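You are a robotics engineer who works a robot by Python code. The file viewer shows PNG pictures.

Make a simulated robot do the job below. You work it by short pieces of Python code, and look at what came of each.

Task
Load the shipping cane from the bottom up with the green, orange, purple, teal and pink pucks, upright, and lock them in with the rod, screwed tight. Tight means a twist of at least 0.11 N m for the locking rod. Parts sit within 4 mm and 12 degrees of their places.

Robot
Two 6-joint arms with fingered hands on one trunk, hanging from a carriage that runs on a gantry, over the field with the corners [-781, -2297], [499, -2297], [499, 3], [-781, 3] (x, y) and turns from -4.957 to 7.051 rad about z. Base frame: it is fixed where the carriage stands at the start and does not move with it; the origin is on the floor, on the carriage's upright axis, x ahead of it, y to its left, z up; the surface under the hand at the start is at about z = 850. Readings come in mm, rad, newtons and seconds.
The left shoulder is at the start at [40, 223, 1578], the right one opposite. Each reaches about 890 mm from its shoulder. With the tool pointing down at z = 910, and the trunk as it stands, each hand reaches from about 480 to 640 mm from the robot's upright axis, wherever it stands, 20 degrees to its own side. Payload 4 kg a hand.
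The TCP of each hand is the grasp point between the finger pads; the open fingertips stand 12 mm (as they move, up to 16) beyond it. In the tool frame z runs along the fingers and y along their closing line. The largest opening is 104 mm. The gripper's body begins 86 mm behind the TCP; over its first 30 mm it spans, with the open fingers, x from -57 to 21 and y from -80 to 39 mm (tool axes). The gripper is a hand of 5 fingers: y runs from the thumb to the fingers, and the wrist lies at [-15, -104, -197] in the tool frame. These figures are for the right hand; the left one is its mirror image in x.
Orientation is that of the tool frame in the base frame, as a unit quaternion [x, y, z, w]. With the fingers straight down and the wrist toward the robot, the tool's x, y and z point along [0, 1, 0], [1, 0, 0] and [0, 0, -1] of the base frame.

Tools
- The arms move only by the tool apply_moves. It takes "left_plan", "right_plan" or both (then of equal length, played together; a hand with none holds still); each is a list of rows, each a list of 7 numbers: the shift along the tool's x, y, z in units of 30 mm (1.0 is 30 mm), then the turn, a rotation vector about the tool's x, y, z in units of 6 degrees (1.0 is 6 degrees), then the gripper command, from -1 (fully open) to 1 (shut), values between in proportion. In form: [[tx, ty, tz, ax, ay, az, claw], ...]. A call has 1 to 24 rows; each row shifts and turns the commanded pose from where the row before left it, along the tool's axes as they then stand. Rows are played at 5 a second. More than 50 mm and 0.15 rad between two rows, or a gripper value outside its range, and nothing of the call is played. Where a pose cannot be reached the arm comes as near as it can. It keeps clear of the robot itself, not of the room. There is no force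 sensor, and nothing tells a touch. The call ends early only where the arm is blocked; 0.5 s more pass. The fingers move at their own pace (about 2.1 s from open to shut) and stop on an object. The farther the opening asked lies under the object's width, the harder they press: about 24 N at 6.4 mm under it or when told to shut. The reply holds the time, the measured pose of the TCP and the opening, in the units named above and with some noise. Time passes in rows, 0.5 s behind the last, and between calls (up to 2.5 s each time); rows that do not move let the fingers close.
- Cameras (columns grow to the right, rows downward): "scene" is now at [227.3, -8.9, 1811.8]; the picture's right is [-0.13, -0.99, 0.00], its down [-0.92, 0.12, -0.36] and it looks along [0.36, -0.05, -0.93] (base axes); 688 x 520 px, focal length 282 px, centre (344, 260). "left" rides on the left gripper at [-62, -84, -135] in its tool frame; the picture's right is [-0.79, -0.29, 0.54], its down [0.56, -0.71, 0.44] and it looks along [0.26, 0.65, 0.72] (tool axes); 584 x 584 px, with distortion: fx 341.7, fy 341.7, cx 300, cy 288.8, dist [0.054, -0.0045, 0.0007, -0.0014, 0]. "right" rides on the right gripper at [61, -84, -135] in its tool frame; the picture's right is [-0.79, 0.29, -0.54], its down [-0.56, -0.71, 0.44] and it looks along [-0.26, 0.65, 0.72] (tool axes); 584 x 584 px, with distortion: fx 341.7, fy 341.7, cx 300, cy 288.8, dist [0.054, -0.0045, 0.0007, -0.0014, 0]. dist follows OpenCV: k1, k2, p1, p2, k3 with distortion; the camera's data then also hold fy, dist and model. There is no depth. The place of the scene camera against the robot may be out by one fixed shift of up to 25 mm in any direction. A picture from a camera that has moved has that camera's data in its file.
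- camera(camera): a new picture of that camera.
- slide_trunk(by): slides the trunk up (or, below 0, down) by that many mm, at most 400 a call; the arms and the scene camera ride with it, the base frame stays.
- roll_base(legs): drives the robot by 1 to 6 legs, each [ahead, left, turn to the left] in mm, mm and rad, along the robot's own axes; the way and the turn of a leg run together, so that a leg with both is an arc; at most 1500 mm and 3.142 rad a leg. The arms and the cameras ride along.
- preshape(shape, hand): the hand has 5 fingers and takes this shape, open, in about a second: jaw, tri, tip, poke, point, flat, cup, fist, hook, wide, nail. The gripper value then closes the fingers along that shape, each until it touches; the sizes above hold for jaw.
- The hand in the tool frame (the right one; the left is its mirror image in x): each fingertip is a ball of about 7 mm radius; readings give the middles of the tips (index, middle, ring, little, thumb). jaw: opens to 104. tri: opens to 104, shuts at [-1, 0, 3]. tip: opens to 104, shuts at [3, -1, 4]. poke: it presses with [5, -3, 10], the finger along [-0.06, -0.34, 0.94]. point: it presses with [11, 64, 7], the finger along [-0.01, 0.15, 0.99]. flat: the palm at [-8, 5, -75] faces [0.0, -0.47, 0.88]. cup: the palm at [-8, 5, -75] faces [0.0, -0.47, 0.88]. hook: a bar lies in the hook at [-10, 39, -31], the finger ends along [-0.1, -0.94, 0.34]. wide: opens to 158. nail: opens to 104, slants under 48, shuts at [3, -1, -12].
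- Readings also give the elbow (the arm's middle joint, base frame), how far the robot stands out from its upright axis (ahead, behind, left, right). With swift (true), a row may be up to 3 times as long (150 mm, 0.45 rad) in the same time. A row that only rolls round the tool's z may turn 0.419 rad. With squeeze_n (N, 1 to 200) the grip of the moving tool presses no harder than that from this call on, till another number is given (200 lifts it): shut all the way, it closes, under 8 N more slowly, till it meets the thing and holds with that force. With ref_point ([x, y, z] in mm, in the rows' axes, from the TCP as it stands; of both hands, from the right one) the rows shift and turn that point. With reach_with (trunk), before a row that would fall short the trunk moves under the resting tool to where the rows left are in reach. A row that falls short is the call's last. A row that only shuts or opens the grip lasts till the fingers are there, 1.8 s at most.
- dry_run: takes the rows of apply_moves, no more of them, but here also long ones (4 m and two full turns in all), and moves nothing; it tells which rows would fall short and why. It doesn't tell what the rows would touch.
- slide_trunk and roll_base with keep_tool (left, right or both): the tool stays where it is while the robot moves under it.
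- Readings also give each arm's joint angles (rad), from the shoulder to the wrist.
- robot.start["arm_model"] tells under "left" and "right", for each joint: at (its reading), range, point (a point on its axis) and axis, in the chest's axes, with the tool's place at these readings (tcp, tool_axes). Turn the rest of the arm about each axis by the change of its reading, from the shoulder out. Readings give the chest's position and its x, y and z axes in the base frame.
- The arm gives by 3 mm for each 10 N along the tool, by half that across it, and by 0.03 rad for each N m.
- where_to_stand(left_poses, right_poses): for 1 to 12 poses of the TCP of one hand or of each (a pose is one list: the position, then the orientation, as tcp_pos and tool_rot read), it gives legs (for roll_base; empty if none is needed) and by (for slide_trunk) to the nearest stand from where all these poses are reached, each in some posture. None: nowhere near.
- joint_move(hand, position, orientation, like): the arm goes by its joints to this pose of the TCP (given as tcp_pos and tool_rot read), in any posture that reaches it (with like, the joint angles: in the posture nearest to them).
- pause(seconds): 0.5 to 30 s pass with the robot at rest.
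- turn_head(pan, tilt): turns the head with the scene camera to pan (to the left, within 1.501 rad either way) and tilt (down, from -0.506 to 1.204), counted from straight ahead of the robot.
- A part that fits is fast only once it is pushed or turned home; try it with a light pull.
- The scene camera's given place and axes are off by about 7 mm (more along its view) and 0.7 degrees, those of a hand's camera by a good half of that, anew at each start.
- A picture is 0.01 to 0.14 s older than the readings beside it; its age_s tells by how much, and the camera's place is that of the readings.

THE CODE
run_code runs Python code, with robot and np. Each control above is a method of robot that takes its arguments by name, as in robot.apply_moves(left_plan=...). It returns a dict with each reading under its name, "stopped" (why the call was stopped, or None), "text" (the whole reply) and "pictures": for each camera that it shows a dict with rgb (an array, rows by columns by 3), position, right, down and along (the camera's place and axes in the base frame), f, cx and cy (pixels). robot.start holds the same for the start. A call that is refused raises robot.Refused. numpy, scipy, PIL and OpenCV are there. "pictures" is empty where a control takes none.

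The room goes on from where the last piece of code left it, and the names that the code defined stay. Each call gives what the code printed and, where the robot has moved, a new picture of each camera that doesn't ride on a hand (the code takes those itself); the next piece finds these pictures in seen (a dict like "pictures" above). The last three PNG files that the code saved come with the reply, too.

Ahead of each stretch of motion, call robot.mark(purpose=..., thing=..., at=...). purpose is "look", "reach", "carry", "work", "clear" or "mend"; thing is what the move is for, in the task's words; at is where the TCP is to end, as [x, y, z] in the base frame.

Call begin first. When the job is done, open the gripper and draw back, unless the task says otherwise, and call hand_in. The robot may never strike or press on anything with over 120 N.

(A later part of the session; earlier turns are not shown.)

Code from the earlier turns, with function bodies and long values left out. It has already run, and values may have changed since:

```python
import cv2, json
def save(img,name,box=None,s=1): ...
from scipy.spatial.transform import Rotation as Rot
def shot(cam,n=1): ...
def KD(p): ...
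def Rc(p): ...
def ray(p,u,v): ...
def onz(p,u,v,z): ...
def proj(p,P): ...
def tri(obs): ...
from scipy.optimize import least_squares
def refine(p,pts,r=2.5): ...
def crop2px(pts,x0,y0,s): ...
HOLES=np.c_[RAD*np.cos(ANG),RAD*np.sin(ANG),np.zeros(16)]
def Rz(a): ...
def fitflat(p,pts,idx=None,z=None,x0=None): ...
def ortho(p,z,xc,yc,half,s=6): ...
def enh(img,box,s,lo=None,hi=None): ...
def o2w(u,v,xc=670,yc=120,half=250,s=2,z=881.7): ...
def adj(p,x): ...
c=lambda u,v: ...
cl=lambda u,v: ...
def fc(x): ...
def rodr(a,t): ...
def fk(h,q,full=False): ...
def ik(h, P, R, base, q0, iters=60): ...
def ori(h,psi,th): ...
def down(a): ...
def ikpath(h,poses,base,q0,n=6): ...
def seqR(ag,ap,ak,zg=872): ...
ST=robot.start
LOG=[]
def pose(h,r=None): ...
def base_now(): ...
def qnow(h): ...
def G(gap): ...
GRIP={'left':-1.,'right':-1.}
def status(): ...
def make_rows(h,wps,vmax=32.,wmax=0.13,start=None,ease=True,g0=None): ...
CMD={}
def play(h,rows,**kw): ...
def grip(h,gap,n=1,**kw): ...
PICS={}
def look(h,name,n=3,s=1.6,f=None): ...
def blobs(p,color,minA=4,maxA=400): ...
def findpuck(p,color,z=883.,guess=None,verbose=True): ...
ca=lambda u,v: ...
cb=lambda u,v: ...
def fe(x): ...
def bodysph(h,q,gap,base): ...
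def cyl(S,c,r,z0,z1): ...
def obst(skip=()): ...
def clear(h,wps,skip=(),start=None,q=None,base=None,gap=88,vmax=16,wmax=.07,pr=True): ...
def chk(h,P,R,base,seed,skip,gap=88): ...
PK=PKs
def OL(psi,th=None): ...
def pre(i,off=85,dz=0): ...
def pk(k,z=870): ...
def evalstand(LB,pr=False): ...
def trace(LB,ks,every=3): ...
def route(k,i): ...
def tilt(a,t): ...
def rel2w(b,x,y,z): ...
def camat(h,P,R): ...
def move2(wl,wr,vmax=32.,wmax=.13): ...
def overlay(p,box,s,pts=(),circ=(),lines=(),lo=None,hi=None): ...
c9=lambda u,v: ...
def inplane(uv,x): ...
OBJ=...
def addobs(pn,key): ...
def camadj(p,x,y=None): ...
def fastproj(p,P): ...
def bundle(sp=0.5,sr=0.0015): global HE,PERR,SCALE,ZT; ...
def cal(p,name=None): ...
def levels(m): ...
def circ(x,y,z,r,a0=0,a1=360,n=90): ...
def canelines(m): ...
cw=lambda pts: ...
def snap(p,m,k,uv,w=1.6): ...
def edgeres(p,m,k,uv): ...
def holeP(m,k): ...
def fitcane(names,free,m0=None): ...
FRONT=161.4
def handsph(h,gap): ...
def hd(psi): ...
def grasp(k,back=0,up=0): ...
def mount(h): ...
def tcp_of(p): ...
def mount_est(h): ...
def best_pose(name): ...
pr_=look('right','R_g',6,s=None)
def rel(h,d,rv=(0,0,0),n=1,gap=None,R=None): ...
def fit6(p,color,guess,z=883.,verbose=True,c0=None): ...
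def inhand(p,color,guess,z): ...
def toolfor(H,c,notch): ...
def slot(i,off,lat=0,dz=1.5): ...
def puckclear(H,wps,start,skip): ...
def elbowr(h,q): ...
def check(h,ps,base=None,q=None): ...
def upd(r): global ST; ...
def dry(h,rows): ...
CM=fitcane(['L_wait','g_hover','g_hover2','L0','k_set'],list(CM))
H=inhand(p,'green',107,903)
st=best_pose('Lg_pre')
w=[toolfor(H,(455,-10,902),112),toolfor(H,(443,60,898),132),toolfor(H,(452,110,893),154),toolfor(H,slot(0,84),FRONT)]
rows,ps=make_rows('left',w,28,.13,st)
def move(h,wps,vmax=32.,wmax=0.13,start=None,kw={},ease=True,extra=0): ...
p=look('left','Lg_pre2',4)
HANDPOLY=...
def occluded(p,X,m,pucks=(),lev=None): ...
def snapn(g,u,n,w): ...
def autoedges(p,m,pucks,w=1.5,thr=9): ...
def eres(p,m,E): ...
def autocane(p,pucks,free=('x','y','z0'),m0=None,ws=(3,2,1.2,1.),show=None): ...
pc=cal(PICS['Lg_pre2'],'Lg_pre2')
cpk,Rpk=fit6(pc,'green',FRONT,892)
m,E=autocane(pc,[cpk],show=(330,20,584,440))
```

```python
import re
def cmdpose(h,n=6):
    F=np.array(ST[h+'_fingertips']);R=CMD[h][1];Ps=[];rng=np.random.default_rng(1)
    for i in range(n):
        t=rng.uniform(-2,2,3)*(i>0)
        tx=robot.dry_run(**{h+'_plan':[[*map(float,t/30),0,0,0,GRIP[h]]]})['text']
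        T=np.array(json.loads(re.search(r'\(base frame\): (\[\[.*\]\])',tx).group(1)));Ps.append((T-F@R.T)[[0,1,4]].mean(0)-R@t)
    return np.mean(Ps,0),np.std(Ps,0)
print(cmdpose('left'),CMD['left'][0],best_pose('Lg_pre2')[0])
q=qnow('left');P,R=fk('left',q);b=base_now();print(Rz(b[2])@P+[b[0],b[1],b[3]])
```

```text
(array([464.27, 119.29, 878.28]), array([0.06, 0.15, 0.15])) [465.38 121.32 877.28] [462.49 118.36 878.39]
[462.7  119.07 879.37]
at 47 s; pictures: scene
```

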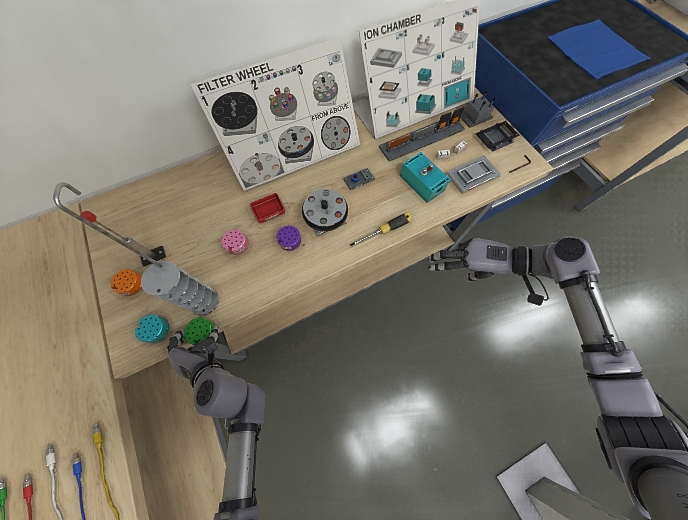

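```python
CM.update(x=547.75,y=93.8,z0=857.0,R=37.35,front=161.3,rh=28.05,hr=4.2);CANE=np.array([CM['x'],CM['y']]);FRONT=161.3;f=hd(FRONT)[:2];lat=np.array([f[1],-f[0]])
CMD['left']=(cmdpose('left')[0],CMD['left'][1])
def measure(name,color,i,zg=None,others=(),show=None,pic=True):
    """puck against the cane in one picture; returns its pose in the cane model's frame"""
    p=look('left',name,3,s=1.6 if pic else None);pc=cal(p)
    c_,Rp=fit6(pc,color,FRONT,zg or CM['z0']+i*CM['pitch']+34,verbose=False)
    m,E=autocane(pc,[c_]+[slot(j,0,0,0) for j in range(i)],show=show)
    d=np.array([CM['x']-m['x'],CM['y']-m['y'],CM['z0']-m['z0']]);c_=c_+d
    n=Rp[:,2];o=c_[:2]-CANE
    print('%s: off %.1f lat %.1f dz %.2f | far edge up %.2f, left edge up %.2f mm | notch %.1f'%(color,o@f,o@lat,c_[2]-slot(i,0,0,0)[2],33*(n[:2]@f),-33*(n[:2]@lat),np.degrees(np.arctan2(Rp[1,0],Rp[0,0]))-FRONT))
    P,R=tcp_of(p);P=P+d;print('  tcp',P,'minus cmd',P-CMD['left'][0],'in tool',R.T@(c_-P))
    return c_,Rp,P,R
def target_for(M,c_new,notch=None):
    """commanded tool pose that takes the measured puck to c_new, level"""
    c_,Rp,P,R=M;D=Rz(np.radians(FRONT if notch is None else notch))@Rp.T
    Pn=np.array(c_new)+D@(P-c_);return CMD['left'][0]+(Pn-P),D@CMD['left'][1]
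Pb,Rb=tcp_of(camadj(PICS['Lg_pre2'],np.zeros(6),PERR['Lg_pre2']))
M=(cpk+[.1,.1,-.2],Rpk,Pb+[.1,.1,-.2],Rb)
move('left',[target_for(M,slot(0,73,0,1.4))],start=CMD['left'],vmax=8)
M=measure('Lg_mouth','green',0)
```

```text
left 3 rows; at [477.8 117.9 877.5] err [-0.04 -0.64  0.45] rot err deg [0.15 0.19 0.35] gap 55.0 margin 0.33 elbow 207
cane {'x': 549.1, 'y': 93.04, 'z0': 856.7} n 243 med res 0.10
green: off 72.9 lat 0.7 dz 0.20 | far edge up -0.01, left edge up 0.43 mm | notch -0.2
  tcp [476.75 118.55 876.43] minus cmd [-1.09  0.02 -0.61] in tool [-11.31   0.2   -8.16]
at 48 s; pictures: scene, l.png
```

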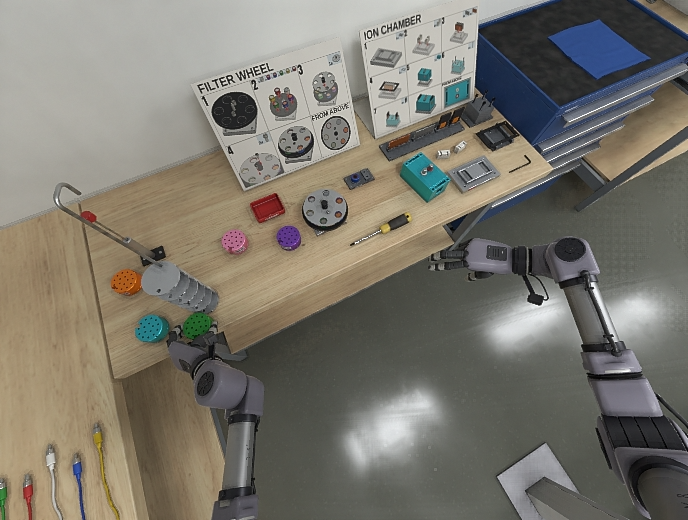

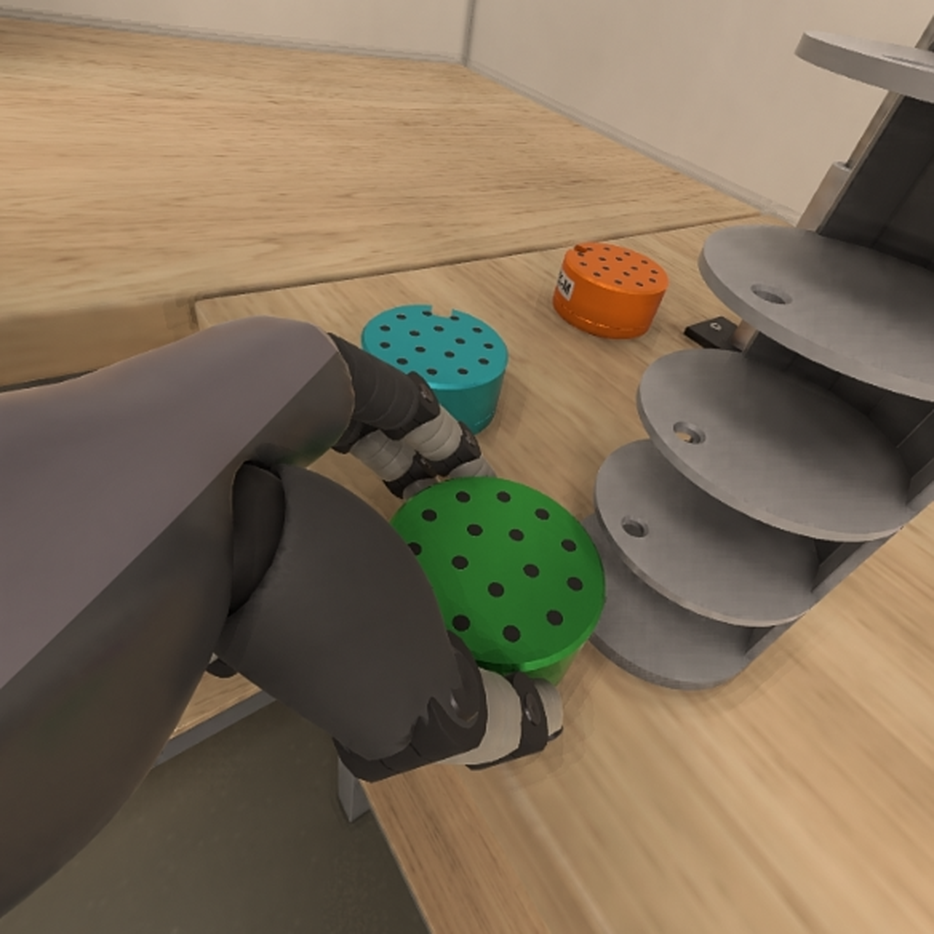

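```python
move('left',[target_for(M,slot(0,70.5,0.2,1.3)),target_for(M,slot(0,28,0,1.3))],start=CMD['left'],vmax=9)
M=measure('Lg_in','green',0,show=(330,20,584,440))
pr_=look('right','R_g',6,s=None);save(enh(pr_['rgb'],(150,60,280,190),7,0,220),'b.png')
```

```text
left 7 rows; at [517.5 102.5 877.4] err [-2.58 -0.84 -0.75] rot err deg [-0.11  0.14  0.1 ] gap 54.9 margin 0.33 elbow 200
few blobs 2
Traceback (most recent call last):
  File "code49", line 3, in <module>
    M=measure('Lg_in','green',0,show=(330,20,584,440))
  File "code48", line 7, in measure
    c_,Rp=fit6(pc,color,FRONT,zg or CM['z0']+i*CM['pitch']+34,verbose=False)
          ~~~~^^^^^^^^^^^^^^^^^^^^^^^^^^^^^^^^^^^^^^^^^^^^^^^^^^^^^^^^^^^^^^
  File "code41", line 10, in fit6
    r=findpuck(p,color,z=z,guess=guess,verbose=False);x0,idx,uv=r
                                                      ^^^^^^^^^
TypeError: cannot unpack non-iterable NoneType object
at 49 s; pictures: scene, l.png
```

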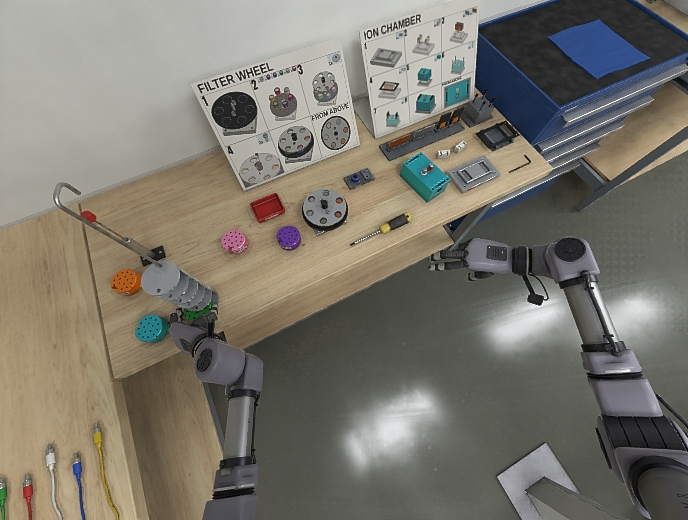

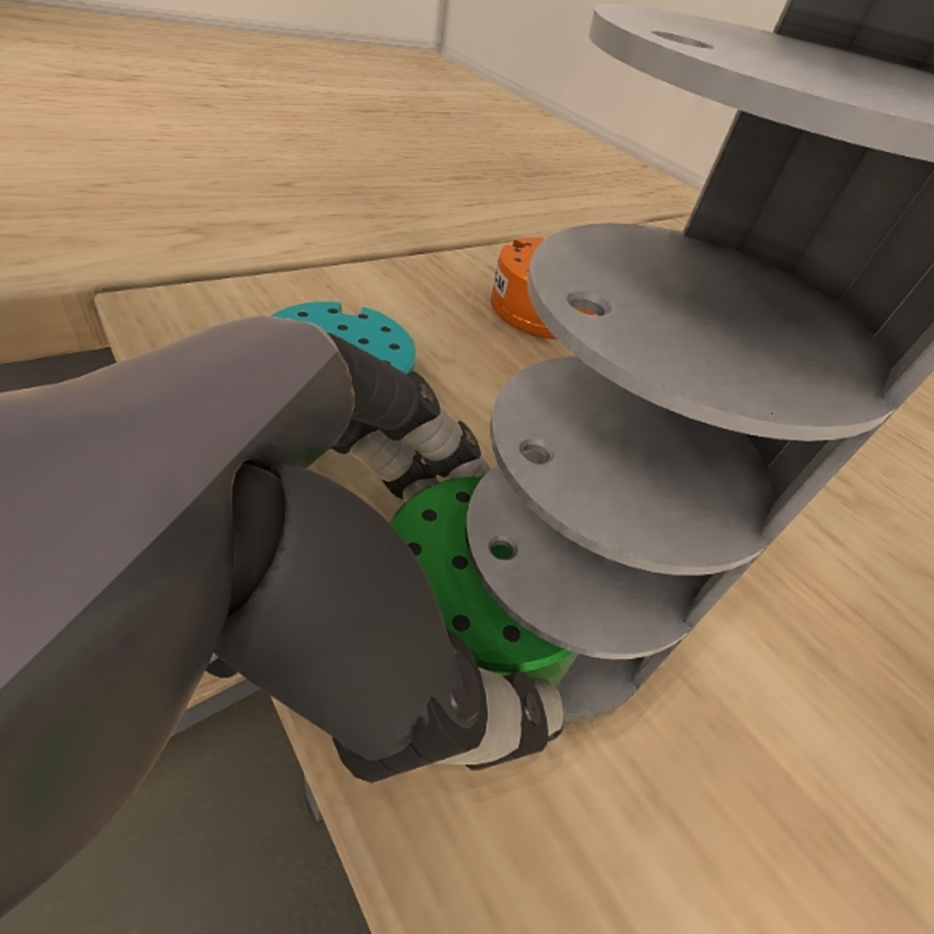

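```python
def holes_pred(p,c_,Rp,m,search=3.):
    X=SCALE*HOLES@Rp.T+c_;occ=np.zeros(16,bool);o=p['position']
    for k,z in levels(m).items():
        t=(z-o[2])/(X[:,2]-o[2]);Q=o+(X-o)*t[:,None];occ|=(t>0)&(t<1)&(np.hypot(Q[:,0]-m['x'],Q[:,1]-m['y'])<m['R']+2.3)
    uv=fastproj(p,X);g=p['rgb'].astype(float).max(2);idx=[];out=[]
    for j in np.where(~occ)[0]:
        u=uv[j].copy();rr=2.0*p['f']/((X[j]-o)@p['along'])+1.3;good=True
        for it in range(6):
            R_=int(rr+4);x0,y0=int(round(u[0])),int(round(u[1]))
            if min(x0,y0)<R_ or max(x0,y0)>583-R_: good=False;break
            yy,xx=np.mgrid[y0-R_:y0+R_+1,x0-R_:x0+R_+1];d=np.hypot(xx-u[0],yy-u[1]);w=g[yy,xx];ring=(d>rr+.3)&(d<rr+1.6)
            bg=np.median(w[ring]);lo=np.percentile(w[d<rr],8);ww=np.clip((bg-w)/(bg-lo+1e-6)-.25,0,.6)*(d<rr+.3)
            if ww.sum()<1: good=False;break
            u=np.array([(ww*xx).sum(),(ww*yy).sum()])/ww.sum()
        sat=p['rgb'][yy,xx].astype(float);sat=(sat.max(2)-sat.min(2))/(sat.max(2)+1)
        if good and lo<.75*bg and np.linalg.norm(u-uv[j])<search+2 and np.percentile(sat[ring],4)>.25 and np.percentile(w[ring],3)>lo+.45*(bg-lo): idx.append(j);out.append(u)
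    return np.array(idx),np.array(out)
def fitpred(p,c0,R0_,m,tiltsd=.5,zsd=None):
    c_,Rp=np.array(c0,float),R0_
    for it in range(2):
        idx,uv=holes_pred(p,c_,Rp,m)
        if len(idx)<2: print('only',len(idx),'holes');return c_,Rp,idx
        def F(x): return np.r_[(fastproj(p,SCALE*HOLES[idx]@(Rot.from_rotvec(x[3:]).as_matrix()@R0_).T+c0+x[:3])-uv).ravel()/.15,np.degrees(x[3:5])/tiltsd,x[2]/(zsd or 5)]
        s=least_squares(F,np.zeros(6),loss='soft_l1');c_=c0+s.x[:3];Rp=Rot.from_rotvec(s.x[3:]).as_matrix()@R0_
    print('  holes',idx.tolist(),'rms %.2f'%(np.sqrt(np.mean(s.fun[:-3]**2))*.15))
    return c_,Rp,idx
def report(color,i,c_,Rp):
    n=Rp[:,2];o=c_[:2]-CANE
    print('%s: off %.1f lat %.1f dz %.2f | far edge up %.2f, left edge up %.2f mm | notch %.1f'%(color,o@f,o@lat,c_[2]-slot(i,0,0,0)[2],33*(n[:2]@f),-33*(n[:2]@lat),np.degrees(np.arctan2(Rp[1,0],Rp[0,0]))-FRONT))
def canecam(p,pucks,show=None):
    """calibrated picture, shifted so that the cane sits at its model place"""
    pc=cal(p);m,E=autocane(pc,pucks,show=show);d=np.array([CM['x']-m['x'],CM['y']-m['y'],CM['z0']-m['z0']]);pc['position']=pc['position']+d
    P,R=tcp_of(p);return pc,P+d,R
def measure2(name,color,i,M=None,free=None,new=True,pic=True,show=None):
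    p=look('left',name,3,s=1.6 if pic else None) if new else PICS[name]
    P,R=tcp_of(p)
    if free is None: t,Q=M[3].T@(M[0]-M[2]),M[3].T@M[1];c0=P+R@t
    else: c0=free[0]
    pc,P,R=canecam(p,[c0]+[slot(j,0,0,0) for j in range(i)],show)
    if free is None: c_,Rp,idx=fitpred(pc,P+R@t,R@Q,CM,1.)
    else: c_,Rp,idx=fitpred(pc,free[0],free[1],CM,.05,.15)
    report(color,i,c_,Rp);print('  tcp',P,'minus cmd',P-CMD['left'][0],'in tool',R.T@(c_-P))
    PICS[name]['cc']=pc
    return c_,Rp,P,R
M1=measure2('Lg_in','green',0,M,new=False,show=(260,0,584,460))
pr_=look('right','R_g',6,s=None);save(enh(pr_['rgb'],(150,60,280,190),7,0,220),'b.png')
```

```text
cane {'x': 549.12, 'y': 92.57, 'z0': 856.19} n 217 med res 0.10
  holes [1, 8, 9, 11] rms 0.06
green: off 29.2 lat 0.3 dz 1.49 | far edge up 0.56, left edge up 0.10 mm | notch -0.2
  tcp [517.84 103.83 877.96] minus cmd [-2.24  0.5  -0.19] in tool [-11.25   0.45  -7.87]
at 49 s; pictures: a.png, b.png
```

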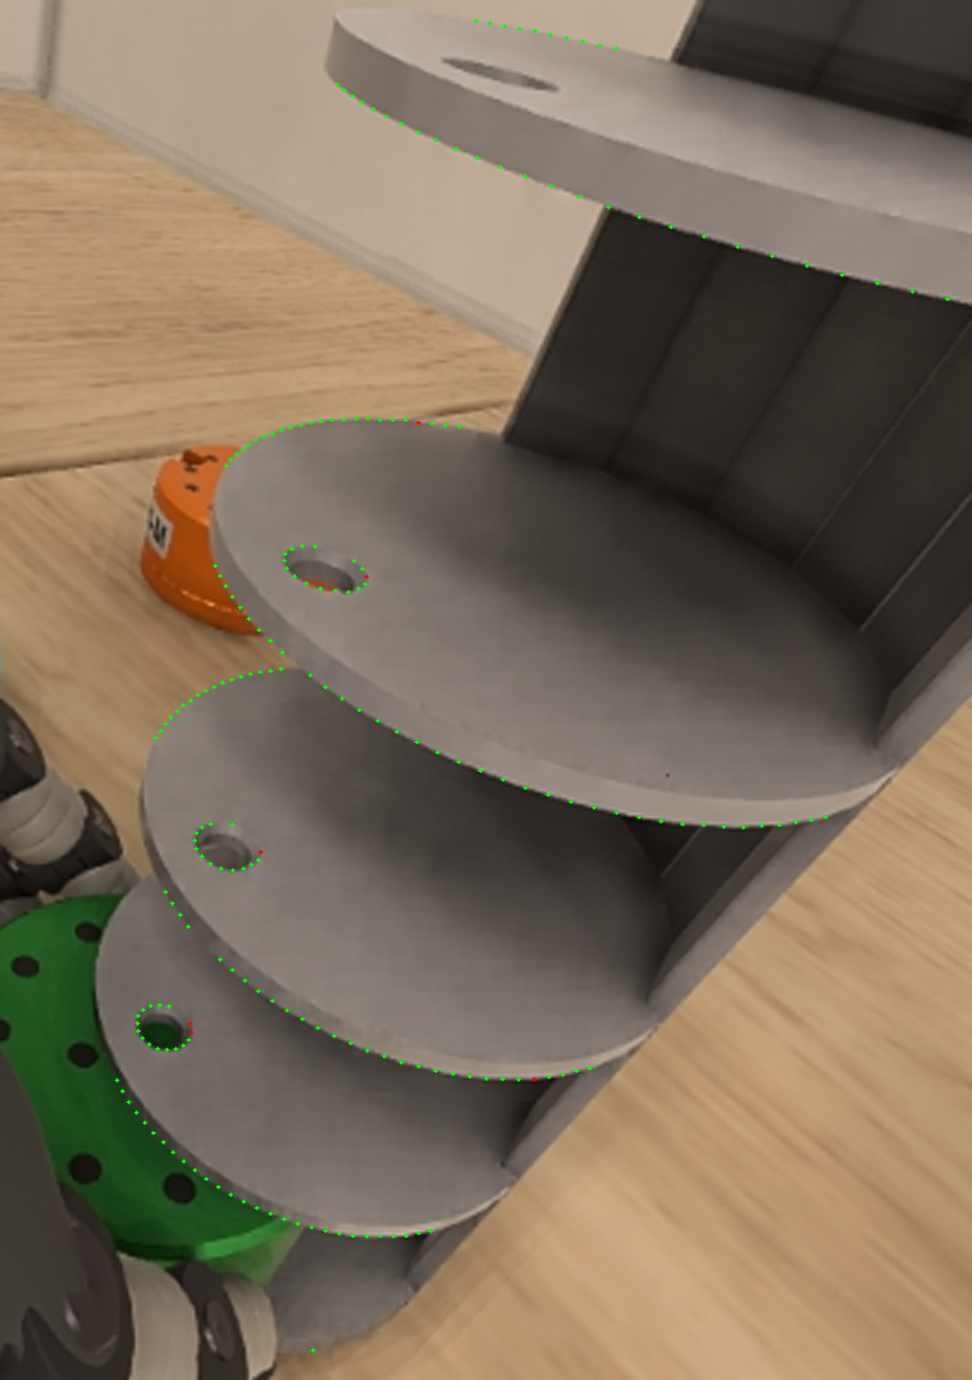

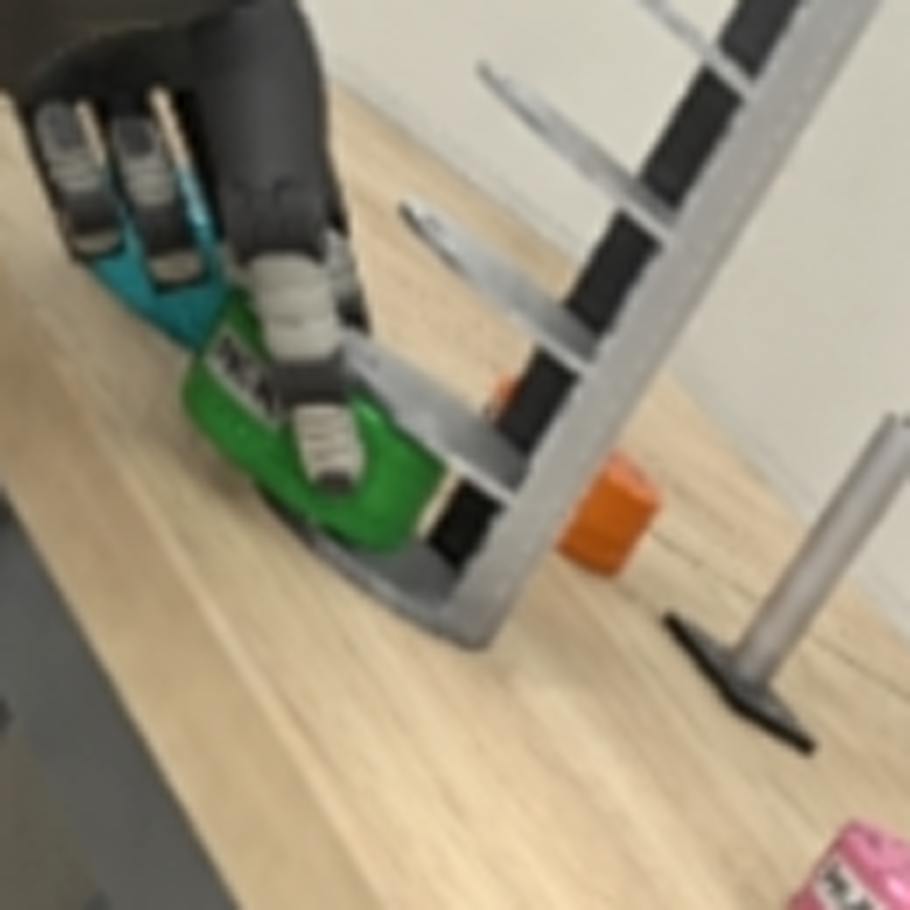

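```python
def release_back(M,color,i,off=25.5):
    move('left',[target_for(M,slot(i,off,0,0.2))],start=CMD['left'],vmax=4,ease=False)
    grip('left',76)
    P,R=CMD['left'];F3=np.r_[f,0];L3=np.r_[lat,0];R2=OL(FRONT-180)
    robot.mark(purpose='reach',thing=color+' puck',at=list(P+F3*42))
    rows,ps=make_rows('left',[(P+F3*20+[0,0,-1],R2,76),(P+F3*34+L3*2+[0,0,-3],R2,62),(P+F3*42+L3*5+[0,0,-4],R2,24)],vmax=13,start=(P,R))
    rows.append([0,0,0,0,0,0,G(24)]);assert 'every row' in dry('left',rows)
    play('left',rows);CMD['left']=ps[-1];print(len(rows),ST['left_finger_gap'],ST['left_fingertips'])
    return slot(i,off,0,0),Rz(np.radians(FRONT))
fr=release_back(M1,'green',0)
M2=measure2('Lg_back','green',0,free=fr)
```

```text
left 1 rows; at [521.1 102.  876.9] err [-2.11  0.13 -0.01] rot err deg [-0.17  0.25 -0.19] gap 54.9 margin 0.34 elbow 200
left gap 77.2 [[-10.2, 44.7, 3.9], [9.5, 45.2, 4.0], [25.5, -6.8, -55.9], [42.1, -8.6, -63.6], [0.0, -46.6, 2.8]]
6 32.8 [[-6.9, 22.0, 4.6], [10.0, 21.6, 3.5], [25.9, -7.1, -54.4], [41.6, -8.9, -62.3], [0.2, -24.8, 3.1]]
cane {'x': 548.23, 'y': 94.16, 'z0': 857.45} n 219 med res 0.11
  holes [0, 1, 9] rms 0.14
green: off 25.8 lat -1.0 dz -0.05 | far edge up 0.00, left edge up -0.00 mm | notch -0.7
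  tcp [484.67 121.92 872.61] minus cmd [-0.36  1.84 -0.3 ] in tool [-42.12  -7.47  19.21]
at 53 s; pictures: scene, l.png
```

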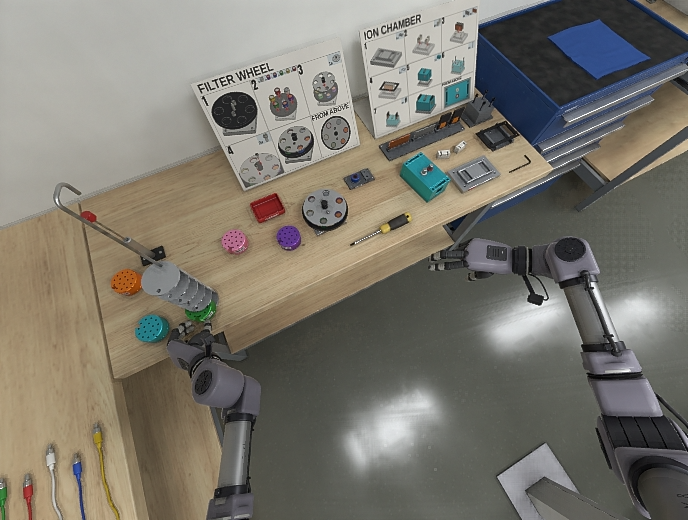

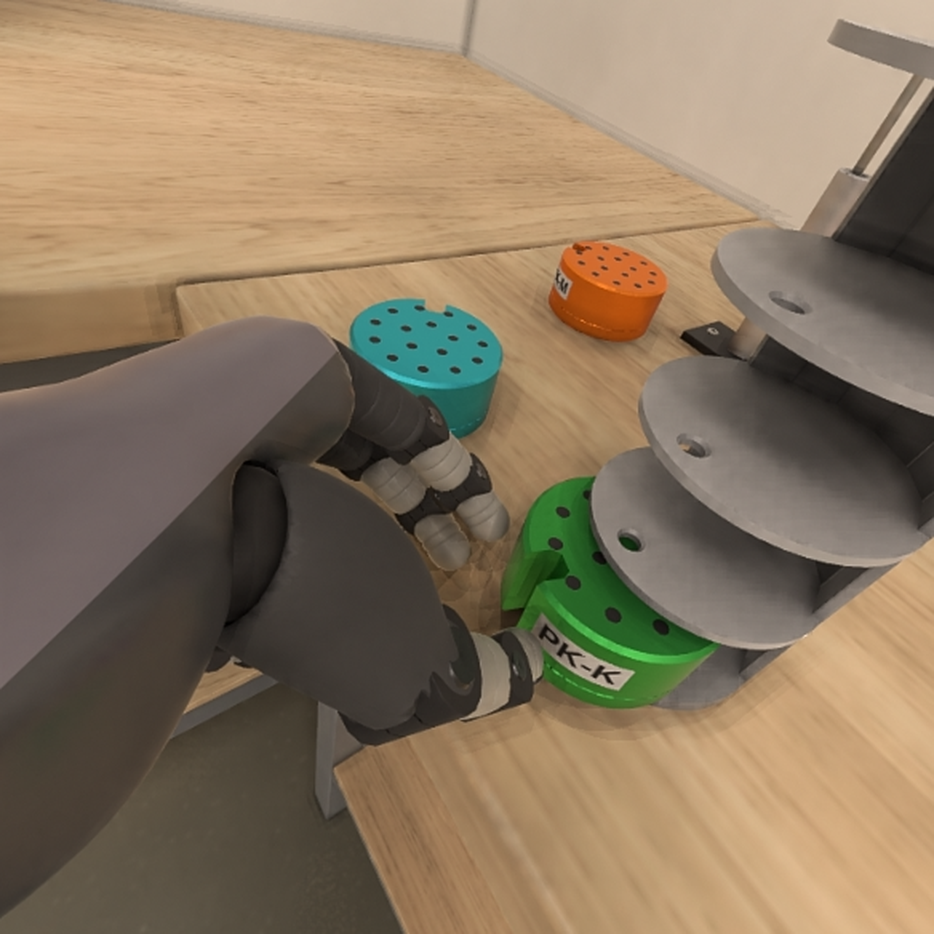

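```python
def tips_tool(h,n=6):
    """fingertips as now bent, in the tool frame, from dry runs"""
    P,R=CMD[h];rng=np.random.default_rng(2);o=[]
    for i in range(n):
        t=rng.uniform(-2,2,3)*(i>0)
        tx=robot.dry_run(**{h+'_plan':[[*map(float,t/30),0,0,0,GRIP[h]]]})['text']
        o.append((np.array(json.loads(re.search(r'\(base frame\): (\[\[.*\]\])',tx).group(1)))-P)@R-t)
    return np.mean(o,0)
T=tips_tool('left');print(T)
M2=measure2('Lg_back2','green',0,free=fr,pic=False)
def pushplan(M,T,i,D=39.,end=-0.8):
    c_,Rp,P,R=M;W=T[[0,4]]@R.T;a=W[:,:2]@f;b=W[:,:2]@lat
    # tcp place (off,lat) at which both tips are D from the puck's centre
    s=least_squares(lambda x:np.hypot(x[0]+a,x[1]+b)-D,[38,5]).x
    now=np.array([(P[:2]-c_[:2])@f,(P[:2]-c_[:2])@lat]);print('touch at',s,'now',now,'tip heights',(P+W)[:,2]-slot(i,0,0,0)[2]+33)
    F3=np.r_[f,0];L3=np.r_[lat,0];z=np.array([0,0,P[2]])
    A_=np.r_[c_[:2],0]+F3*(s[0]+.5)+L3*s[1]+z;B_=np.r_[CANE,0]+F3*(s[0]+end)+L3*s[1]+z
    return A_-P,B_-P,B_
dA,dB,Bp=pushplan(M2,T,0);print(dA,dB)
save(overlay(PICS['Lg_back2']['cc'],(220,260,460,460),4,pts=T@M2[3].T+M2[2],lines=[circ(*M2[0],33)]),'a.png')
```

```text
[[ -6.65  20.8    3.6 ]
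 [ 10.52  20.75   3.76]
 [ 26.1   -7.02 -55.47]
 [ 42.11  -9.25 -62.37]
 [  0.29 -22.13   3.  ]]
cane {'x': 548.24, 'y': 94.17, 'z0': 857.45} n 219 med res 0.10
  holes [1, 9] rms 0.06
green: off 25.8 lat -1.0 dz -0.04 | far edge up 0.00, left edge up -0.00 mm | notch -0.8
  tcp [484.67 121.91 872.61] minus cmd [-0.36  1.83 -0.3 ] in tool [-42.15  -7.44  19.24]
touch at [36.81  4.54] now [42.97  7.37] tip heights [17.93 13.36]
[ 4.46 -4.5   0.  ] [ 30.43 -12.27   0.  ]
at 53 s; pictures: scene, a.png
```

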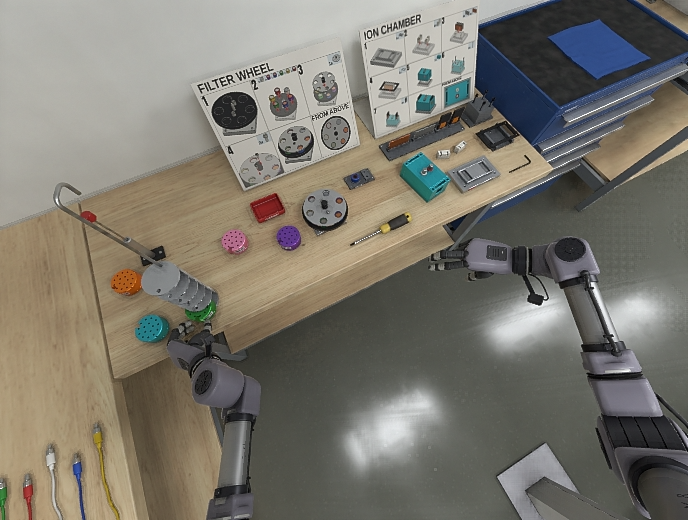

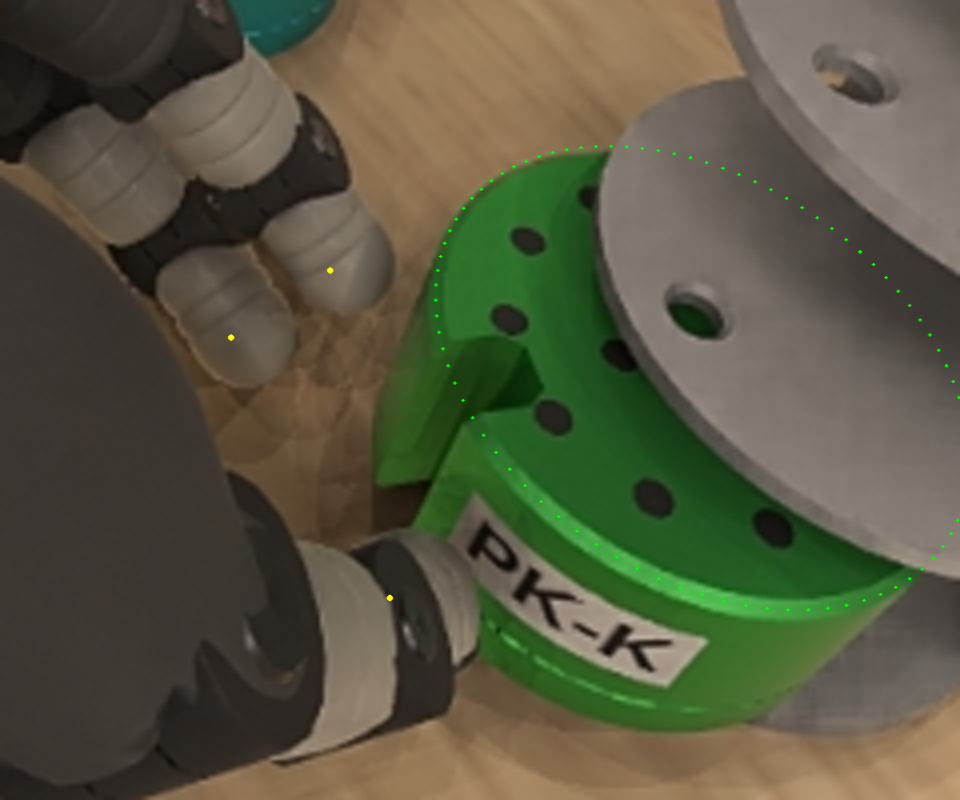

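```python
LAG=np.array([-2.0,0.3,-0.2])
def push(M,T,i,color,D=40.3,end=0.):
    dA,dB,Bp=pushplan(M,T,i,D,end);R=CMD['left'][1]
    robot.mark(purpose='work',thing=color+' puck',at=list(Bp))
    move('left',[(M[2]+dA-LAG,R),(M[2]+dB-LAG,R)],start=CMD['left'],vmax=7)
    return Bp
Bp=push(M2,T,0,'green')
p=look('left','Lg_push',4);pc,P,R=canecam(p,[slot(0,0,0,0)]);print(P,Bp,ST['left_fingertips'])
def pucklines(c_,a):
    o=[circ(c_[0],c_[1],c_[2]-1.2,33,a-110,a+110,70),circ(c_[0],c_[1],c_[2]-32.5,33,a-110,a+110,70)]
    for s in (-1,1): o.append(np.array([c_+hd(a)*32.6+hd(a+90)*5.2*s-[0,0,z] for z in np.arange(1,33,1.5)]))
    return o
save(overlay(pc,(220,260,460,460),4,lines=pucklines(slot(0,0,0,0),FRONT)),'a.png')
```

```text
touch at [38.35  4.72] now [42.97  7.37] tip heights [17.93 13.36]
left 6 rows; at [514.7 109.3 871.8] err [-0.24 -0.97 -1.01] rot err deg [-0.02  0.32  0.09] gap 22.7 margin 0.36 elbow 209
cane {'x': 547.96, 'y': 92.9, 'z0': 857.5} n 84 med res 0.37
[514.51 112.18 871.25] [512.94 110.57 872.61] [[-7.1, 18.8, 4.6], [10.2, 18.8, 4.3], [25.9, -7.1, -54.4], [42.0, -9.8, -63.0], [-0.3, -20.5, 2.8]]
at 55 s; pictures: scene, l.png, a.png
```

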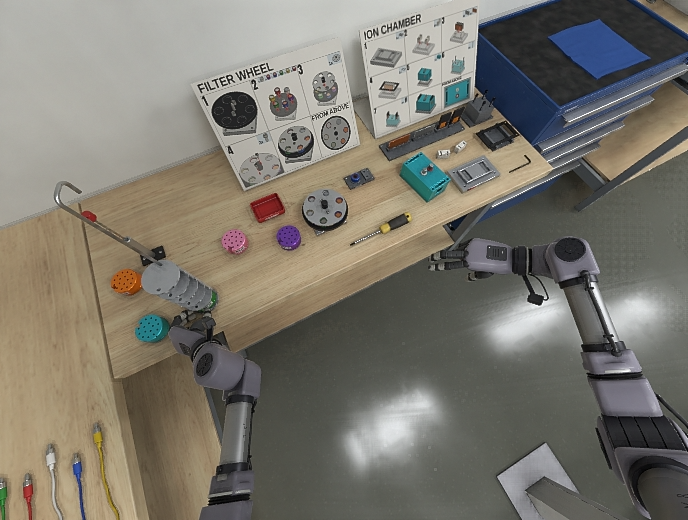

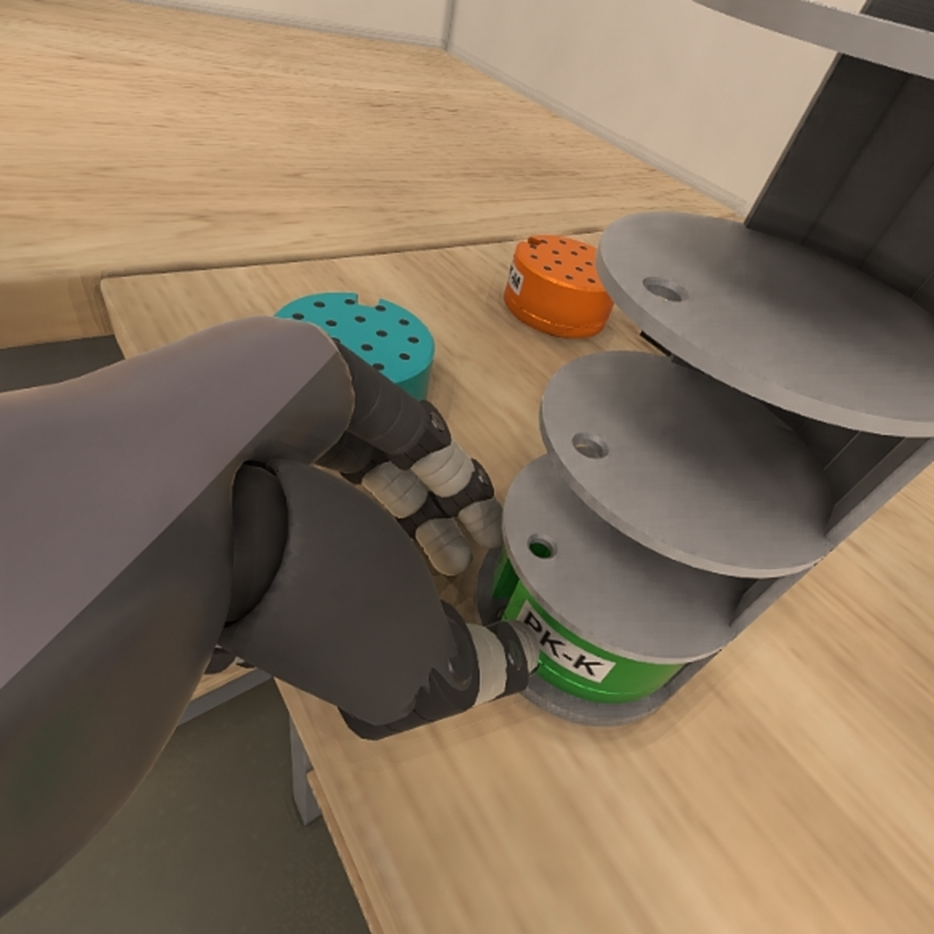

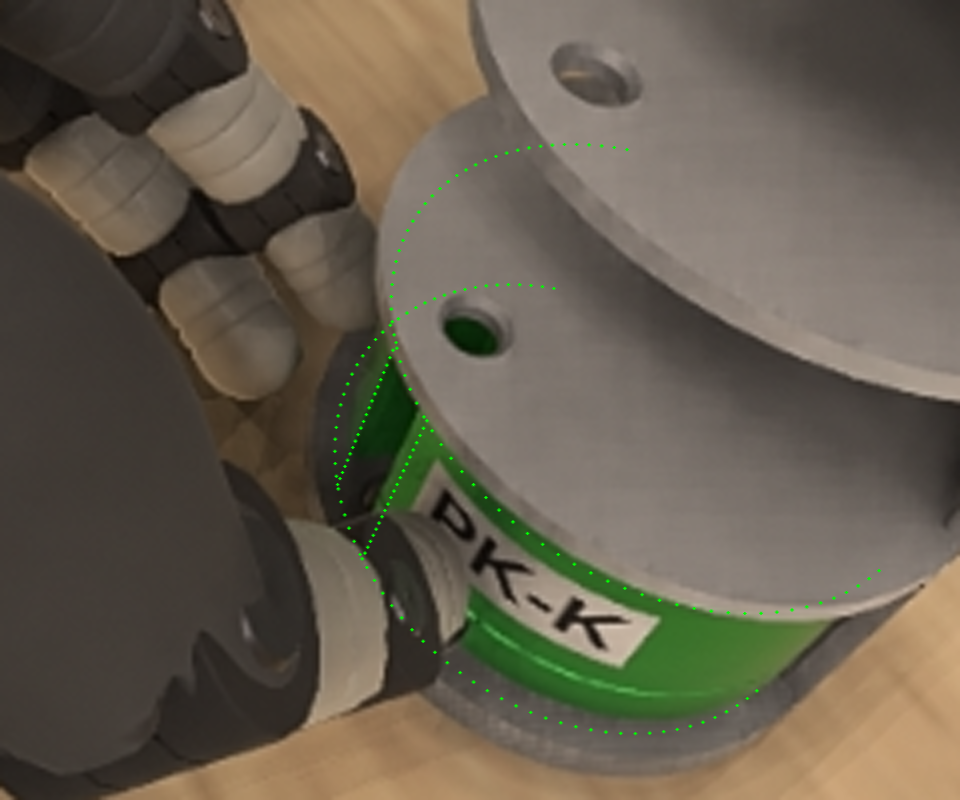

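```python
pc=cal(PICS['Lg_push'])
m,E=autocane(pc,[slot(0,0,0,0)],ws=(8,6,4,3,2,1.2,1),show=(260,0,584,470))
m2,E=autocane(pc,[slot(0,0,0,0)],free=('x','y','z0','front'),m0=m,ws=(2,1.2,1))
findpuck(pc,'teal',z=ZT,guess=52);findpuck(cal(PICS['Lg_back2']),'teal',z=ZT,guess=52);print(OBJ['teal'])
```

```text
cane {'x': 550.38, 'y': 93.61, 'z0': 857.38} n 218 med res 0.11
cane {'x': 550.4, 'y': 93.56, 'z0': 857.38, 'front': 160.78} n 225 med res 0.11
teal n 8 fixed z [532.16 229.87 883.8   51.92] rms 0.05 free z [532.2  229.94 883.75  51.93] rms 0.05
teal n 14 fixed z [532.33 230.44 883.8   52.06] rms 0.11 free z [531.91 229.87 884.26  52.06] rms 0.06
[np.float64(531.1921491979241), np.float64(229.17672807006198), np.float64(52.12746103431752)]
at 55 s; pictures: a.png
```

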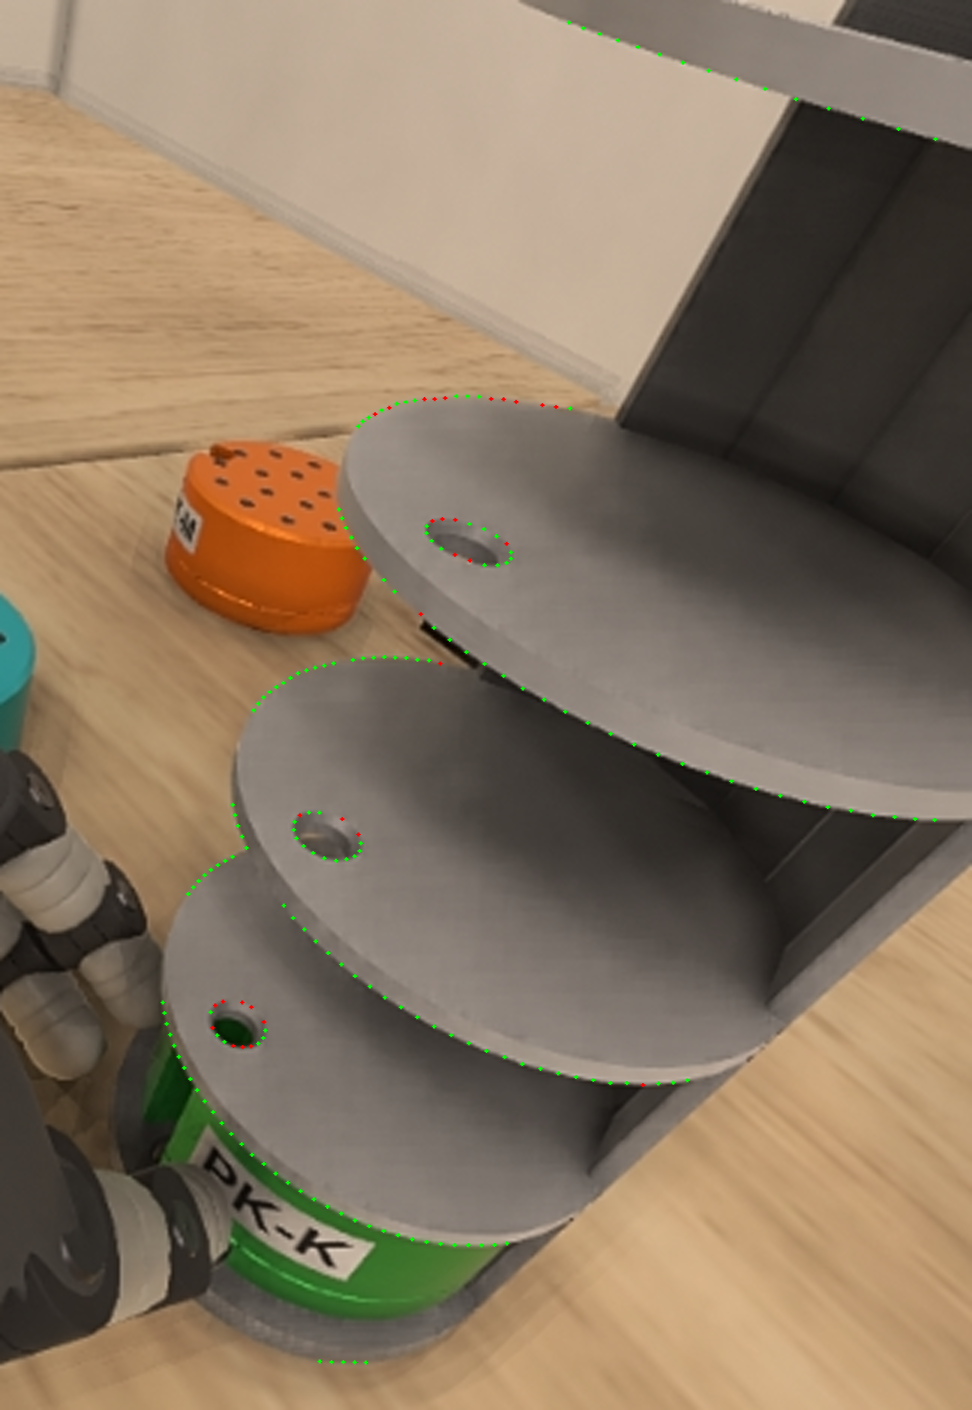

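```python
def setcane(**k):
    global CANE,FRONT,f,lat
    CM.update(k);CANE=np.array([CM['x'],CM['y']]);FRONT=CM['front'];f=hd(FRONT)[:2];lat=np.array([f[1],-f[0]])
setcane(x=549.4,y=92.9,front=160.8)
def canecam(p,pucks,show=None,upd_=False):
    pc=cal(p);m,E=autocane(pc,pucks,ws=(7,5,3,2,1.2,1.));m,E=autocane(pc,pucks,free=('x','y','z0','front'),m0=m,ws=(1.2,1.),show=show)
    d=np.array([CM['x']-m['x'],CM['y']-m['y'],CM['z0']-m['z0']]);pc['position']=pc['position']+d;pc['front']=m['front']
    P,R=tcp_of(p);return pc,P+d,R
pc,P,R=canecam(PICS['Lg_push'],[slot(0,0,0,0)]);T=np.array(ST['left_fingertips']);W=T[[0,4]]@R.T+P
print('tip distance from seated puck',np.linalg.norm(W[:,:2]-(CANE-f*1.0),axis=1))
for k in ['orange','purple','teal','pink']: PK[k]=[*OBJ[k][:2],883.5,OBJ[k][2]]
def grasp(k,back=0,up=0):
    v=PK[k];psi=v[3]-180;return (np.array([v[0],v[1],870.7+up])-hd(psi)*(2.5+back),OL(psi))
P0,R0_=CMD['left']
w1=[(P0+np.r_[f,0]*30+[0,0,3],R0_,30),(np.r_[CANE+f*92+lat*22,905],OL(-22),50)]
q,e,*_=clear('left',w1,start=CMD['left'],gap=24)
w2=[((500,205,940),OL(-35),80),((600,270,938),OL(-62),88),(*grasp('orange',15,30),88)]
q,e,*_=clear('left',w2,start=e,q=q,gap=50);clear('left',[grasp('orange')],start=e,q=q,gap=88)
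robot.mark(purpose='clear',thing='green puck',at=list(w1[-1][0]))
move('left',w1,start=CMD['left'])
p=look('left','Lg_out',4);pc,P,R=canecam(p,[slot(0,0,0,0)])
uv=fastproj(pc,slot(0,20,0,-16))[0].astype(int);box=(uv[0]-70,uv[1]-70,uv[0]+110,uv[1]+90)
save(overlay(pc,box,5,lines=pucklines(slot(0,-1,0,0),FRONT),lo=0,hi=170),'a.png');save(enh(p['rgb'],box,5,0,170),'b.png');print(box)
```

```text
cane {'x': 550.4, 'y': 93.57, 'z0': 857.38} n 227 med res 0.11
cane {'x': 550.4, 'y': 93.56, 'z0': 857.38, 'front': 160.8} n 228 med res 0.10
tip distance from seated puck [40.28 41.16]
n 6 bad 0 margin 0.36 q [-0.44  0.02  1.77 -0.97 -0.77  2.37] {'cane': (-0.7, 0, 0), 'table': (7.2, 0, 10)}
n 19 bad 0 margin 0.45 q [ 0.16  0.73  1.05  1.5  -0.52  0.13] {'table': (34.8, 18, 10), 'orange': (14.1, 17, 10), 'teal': (25.0, 1, 10)}
n 4 bad 0 margin 0.85 q [ 0.26  0.66  0.88  1.57 -0.53 -0.06] {'table': (4.8, 3, 10), 'orange': (5.4, 3, 34)}
left 4 rows; at [470.8 142.4 905.3] err [ 1.05 -1.53  0.3 ] rot err deg [-0.21  0.12  0.28] gap 45.8 margin 0.36 elbow 209
cane {'x': 550.76, 'y': 92.65, 'z0': 857.01} n 262 med res 0.10
cane {'x': 550.75, 'y': 92.64, 'z0': 857.02, 'front': 160.77} n 263 med res 0.10
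(np.int64(341), np.int64(332), np.int64(521), np.int64(492))
at 56 s; pictures: scene, l.png, a.png, b.png
```

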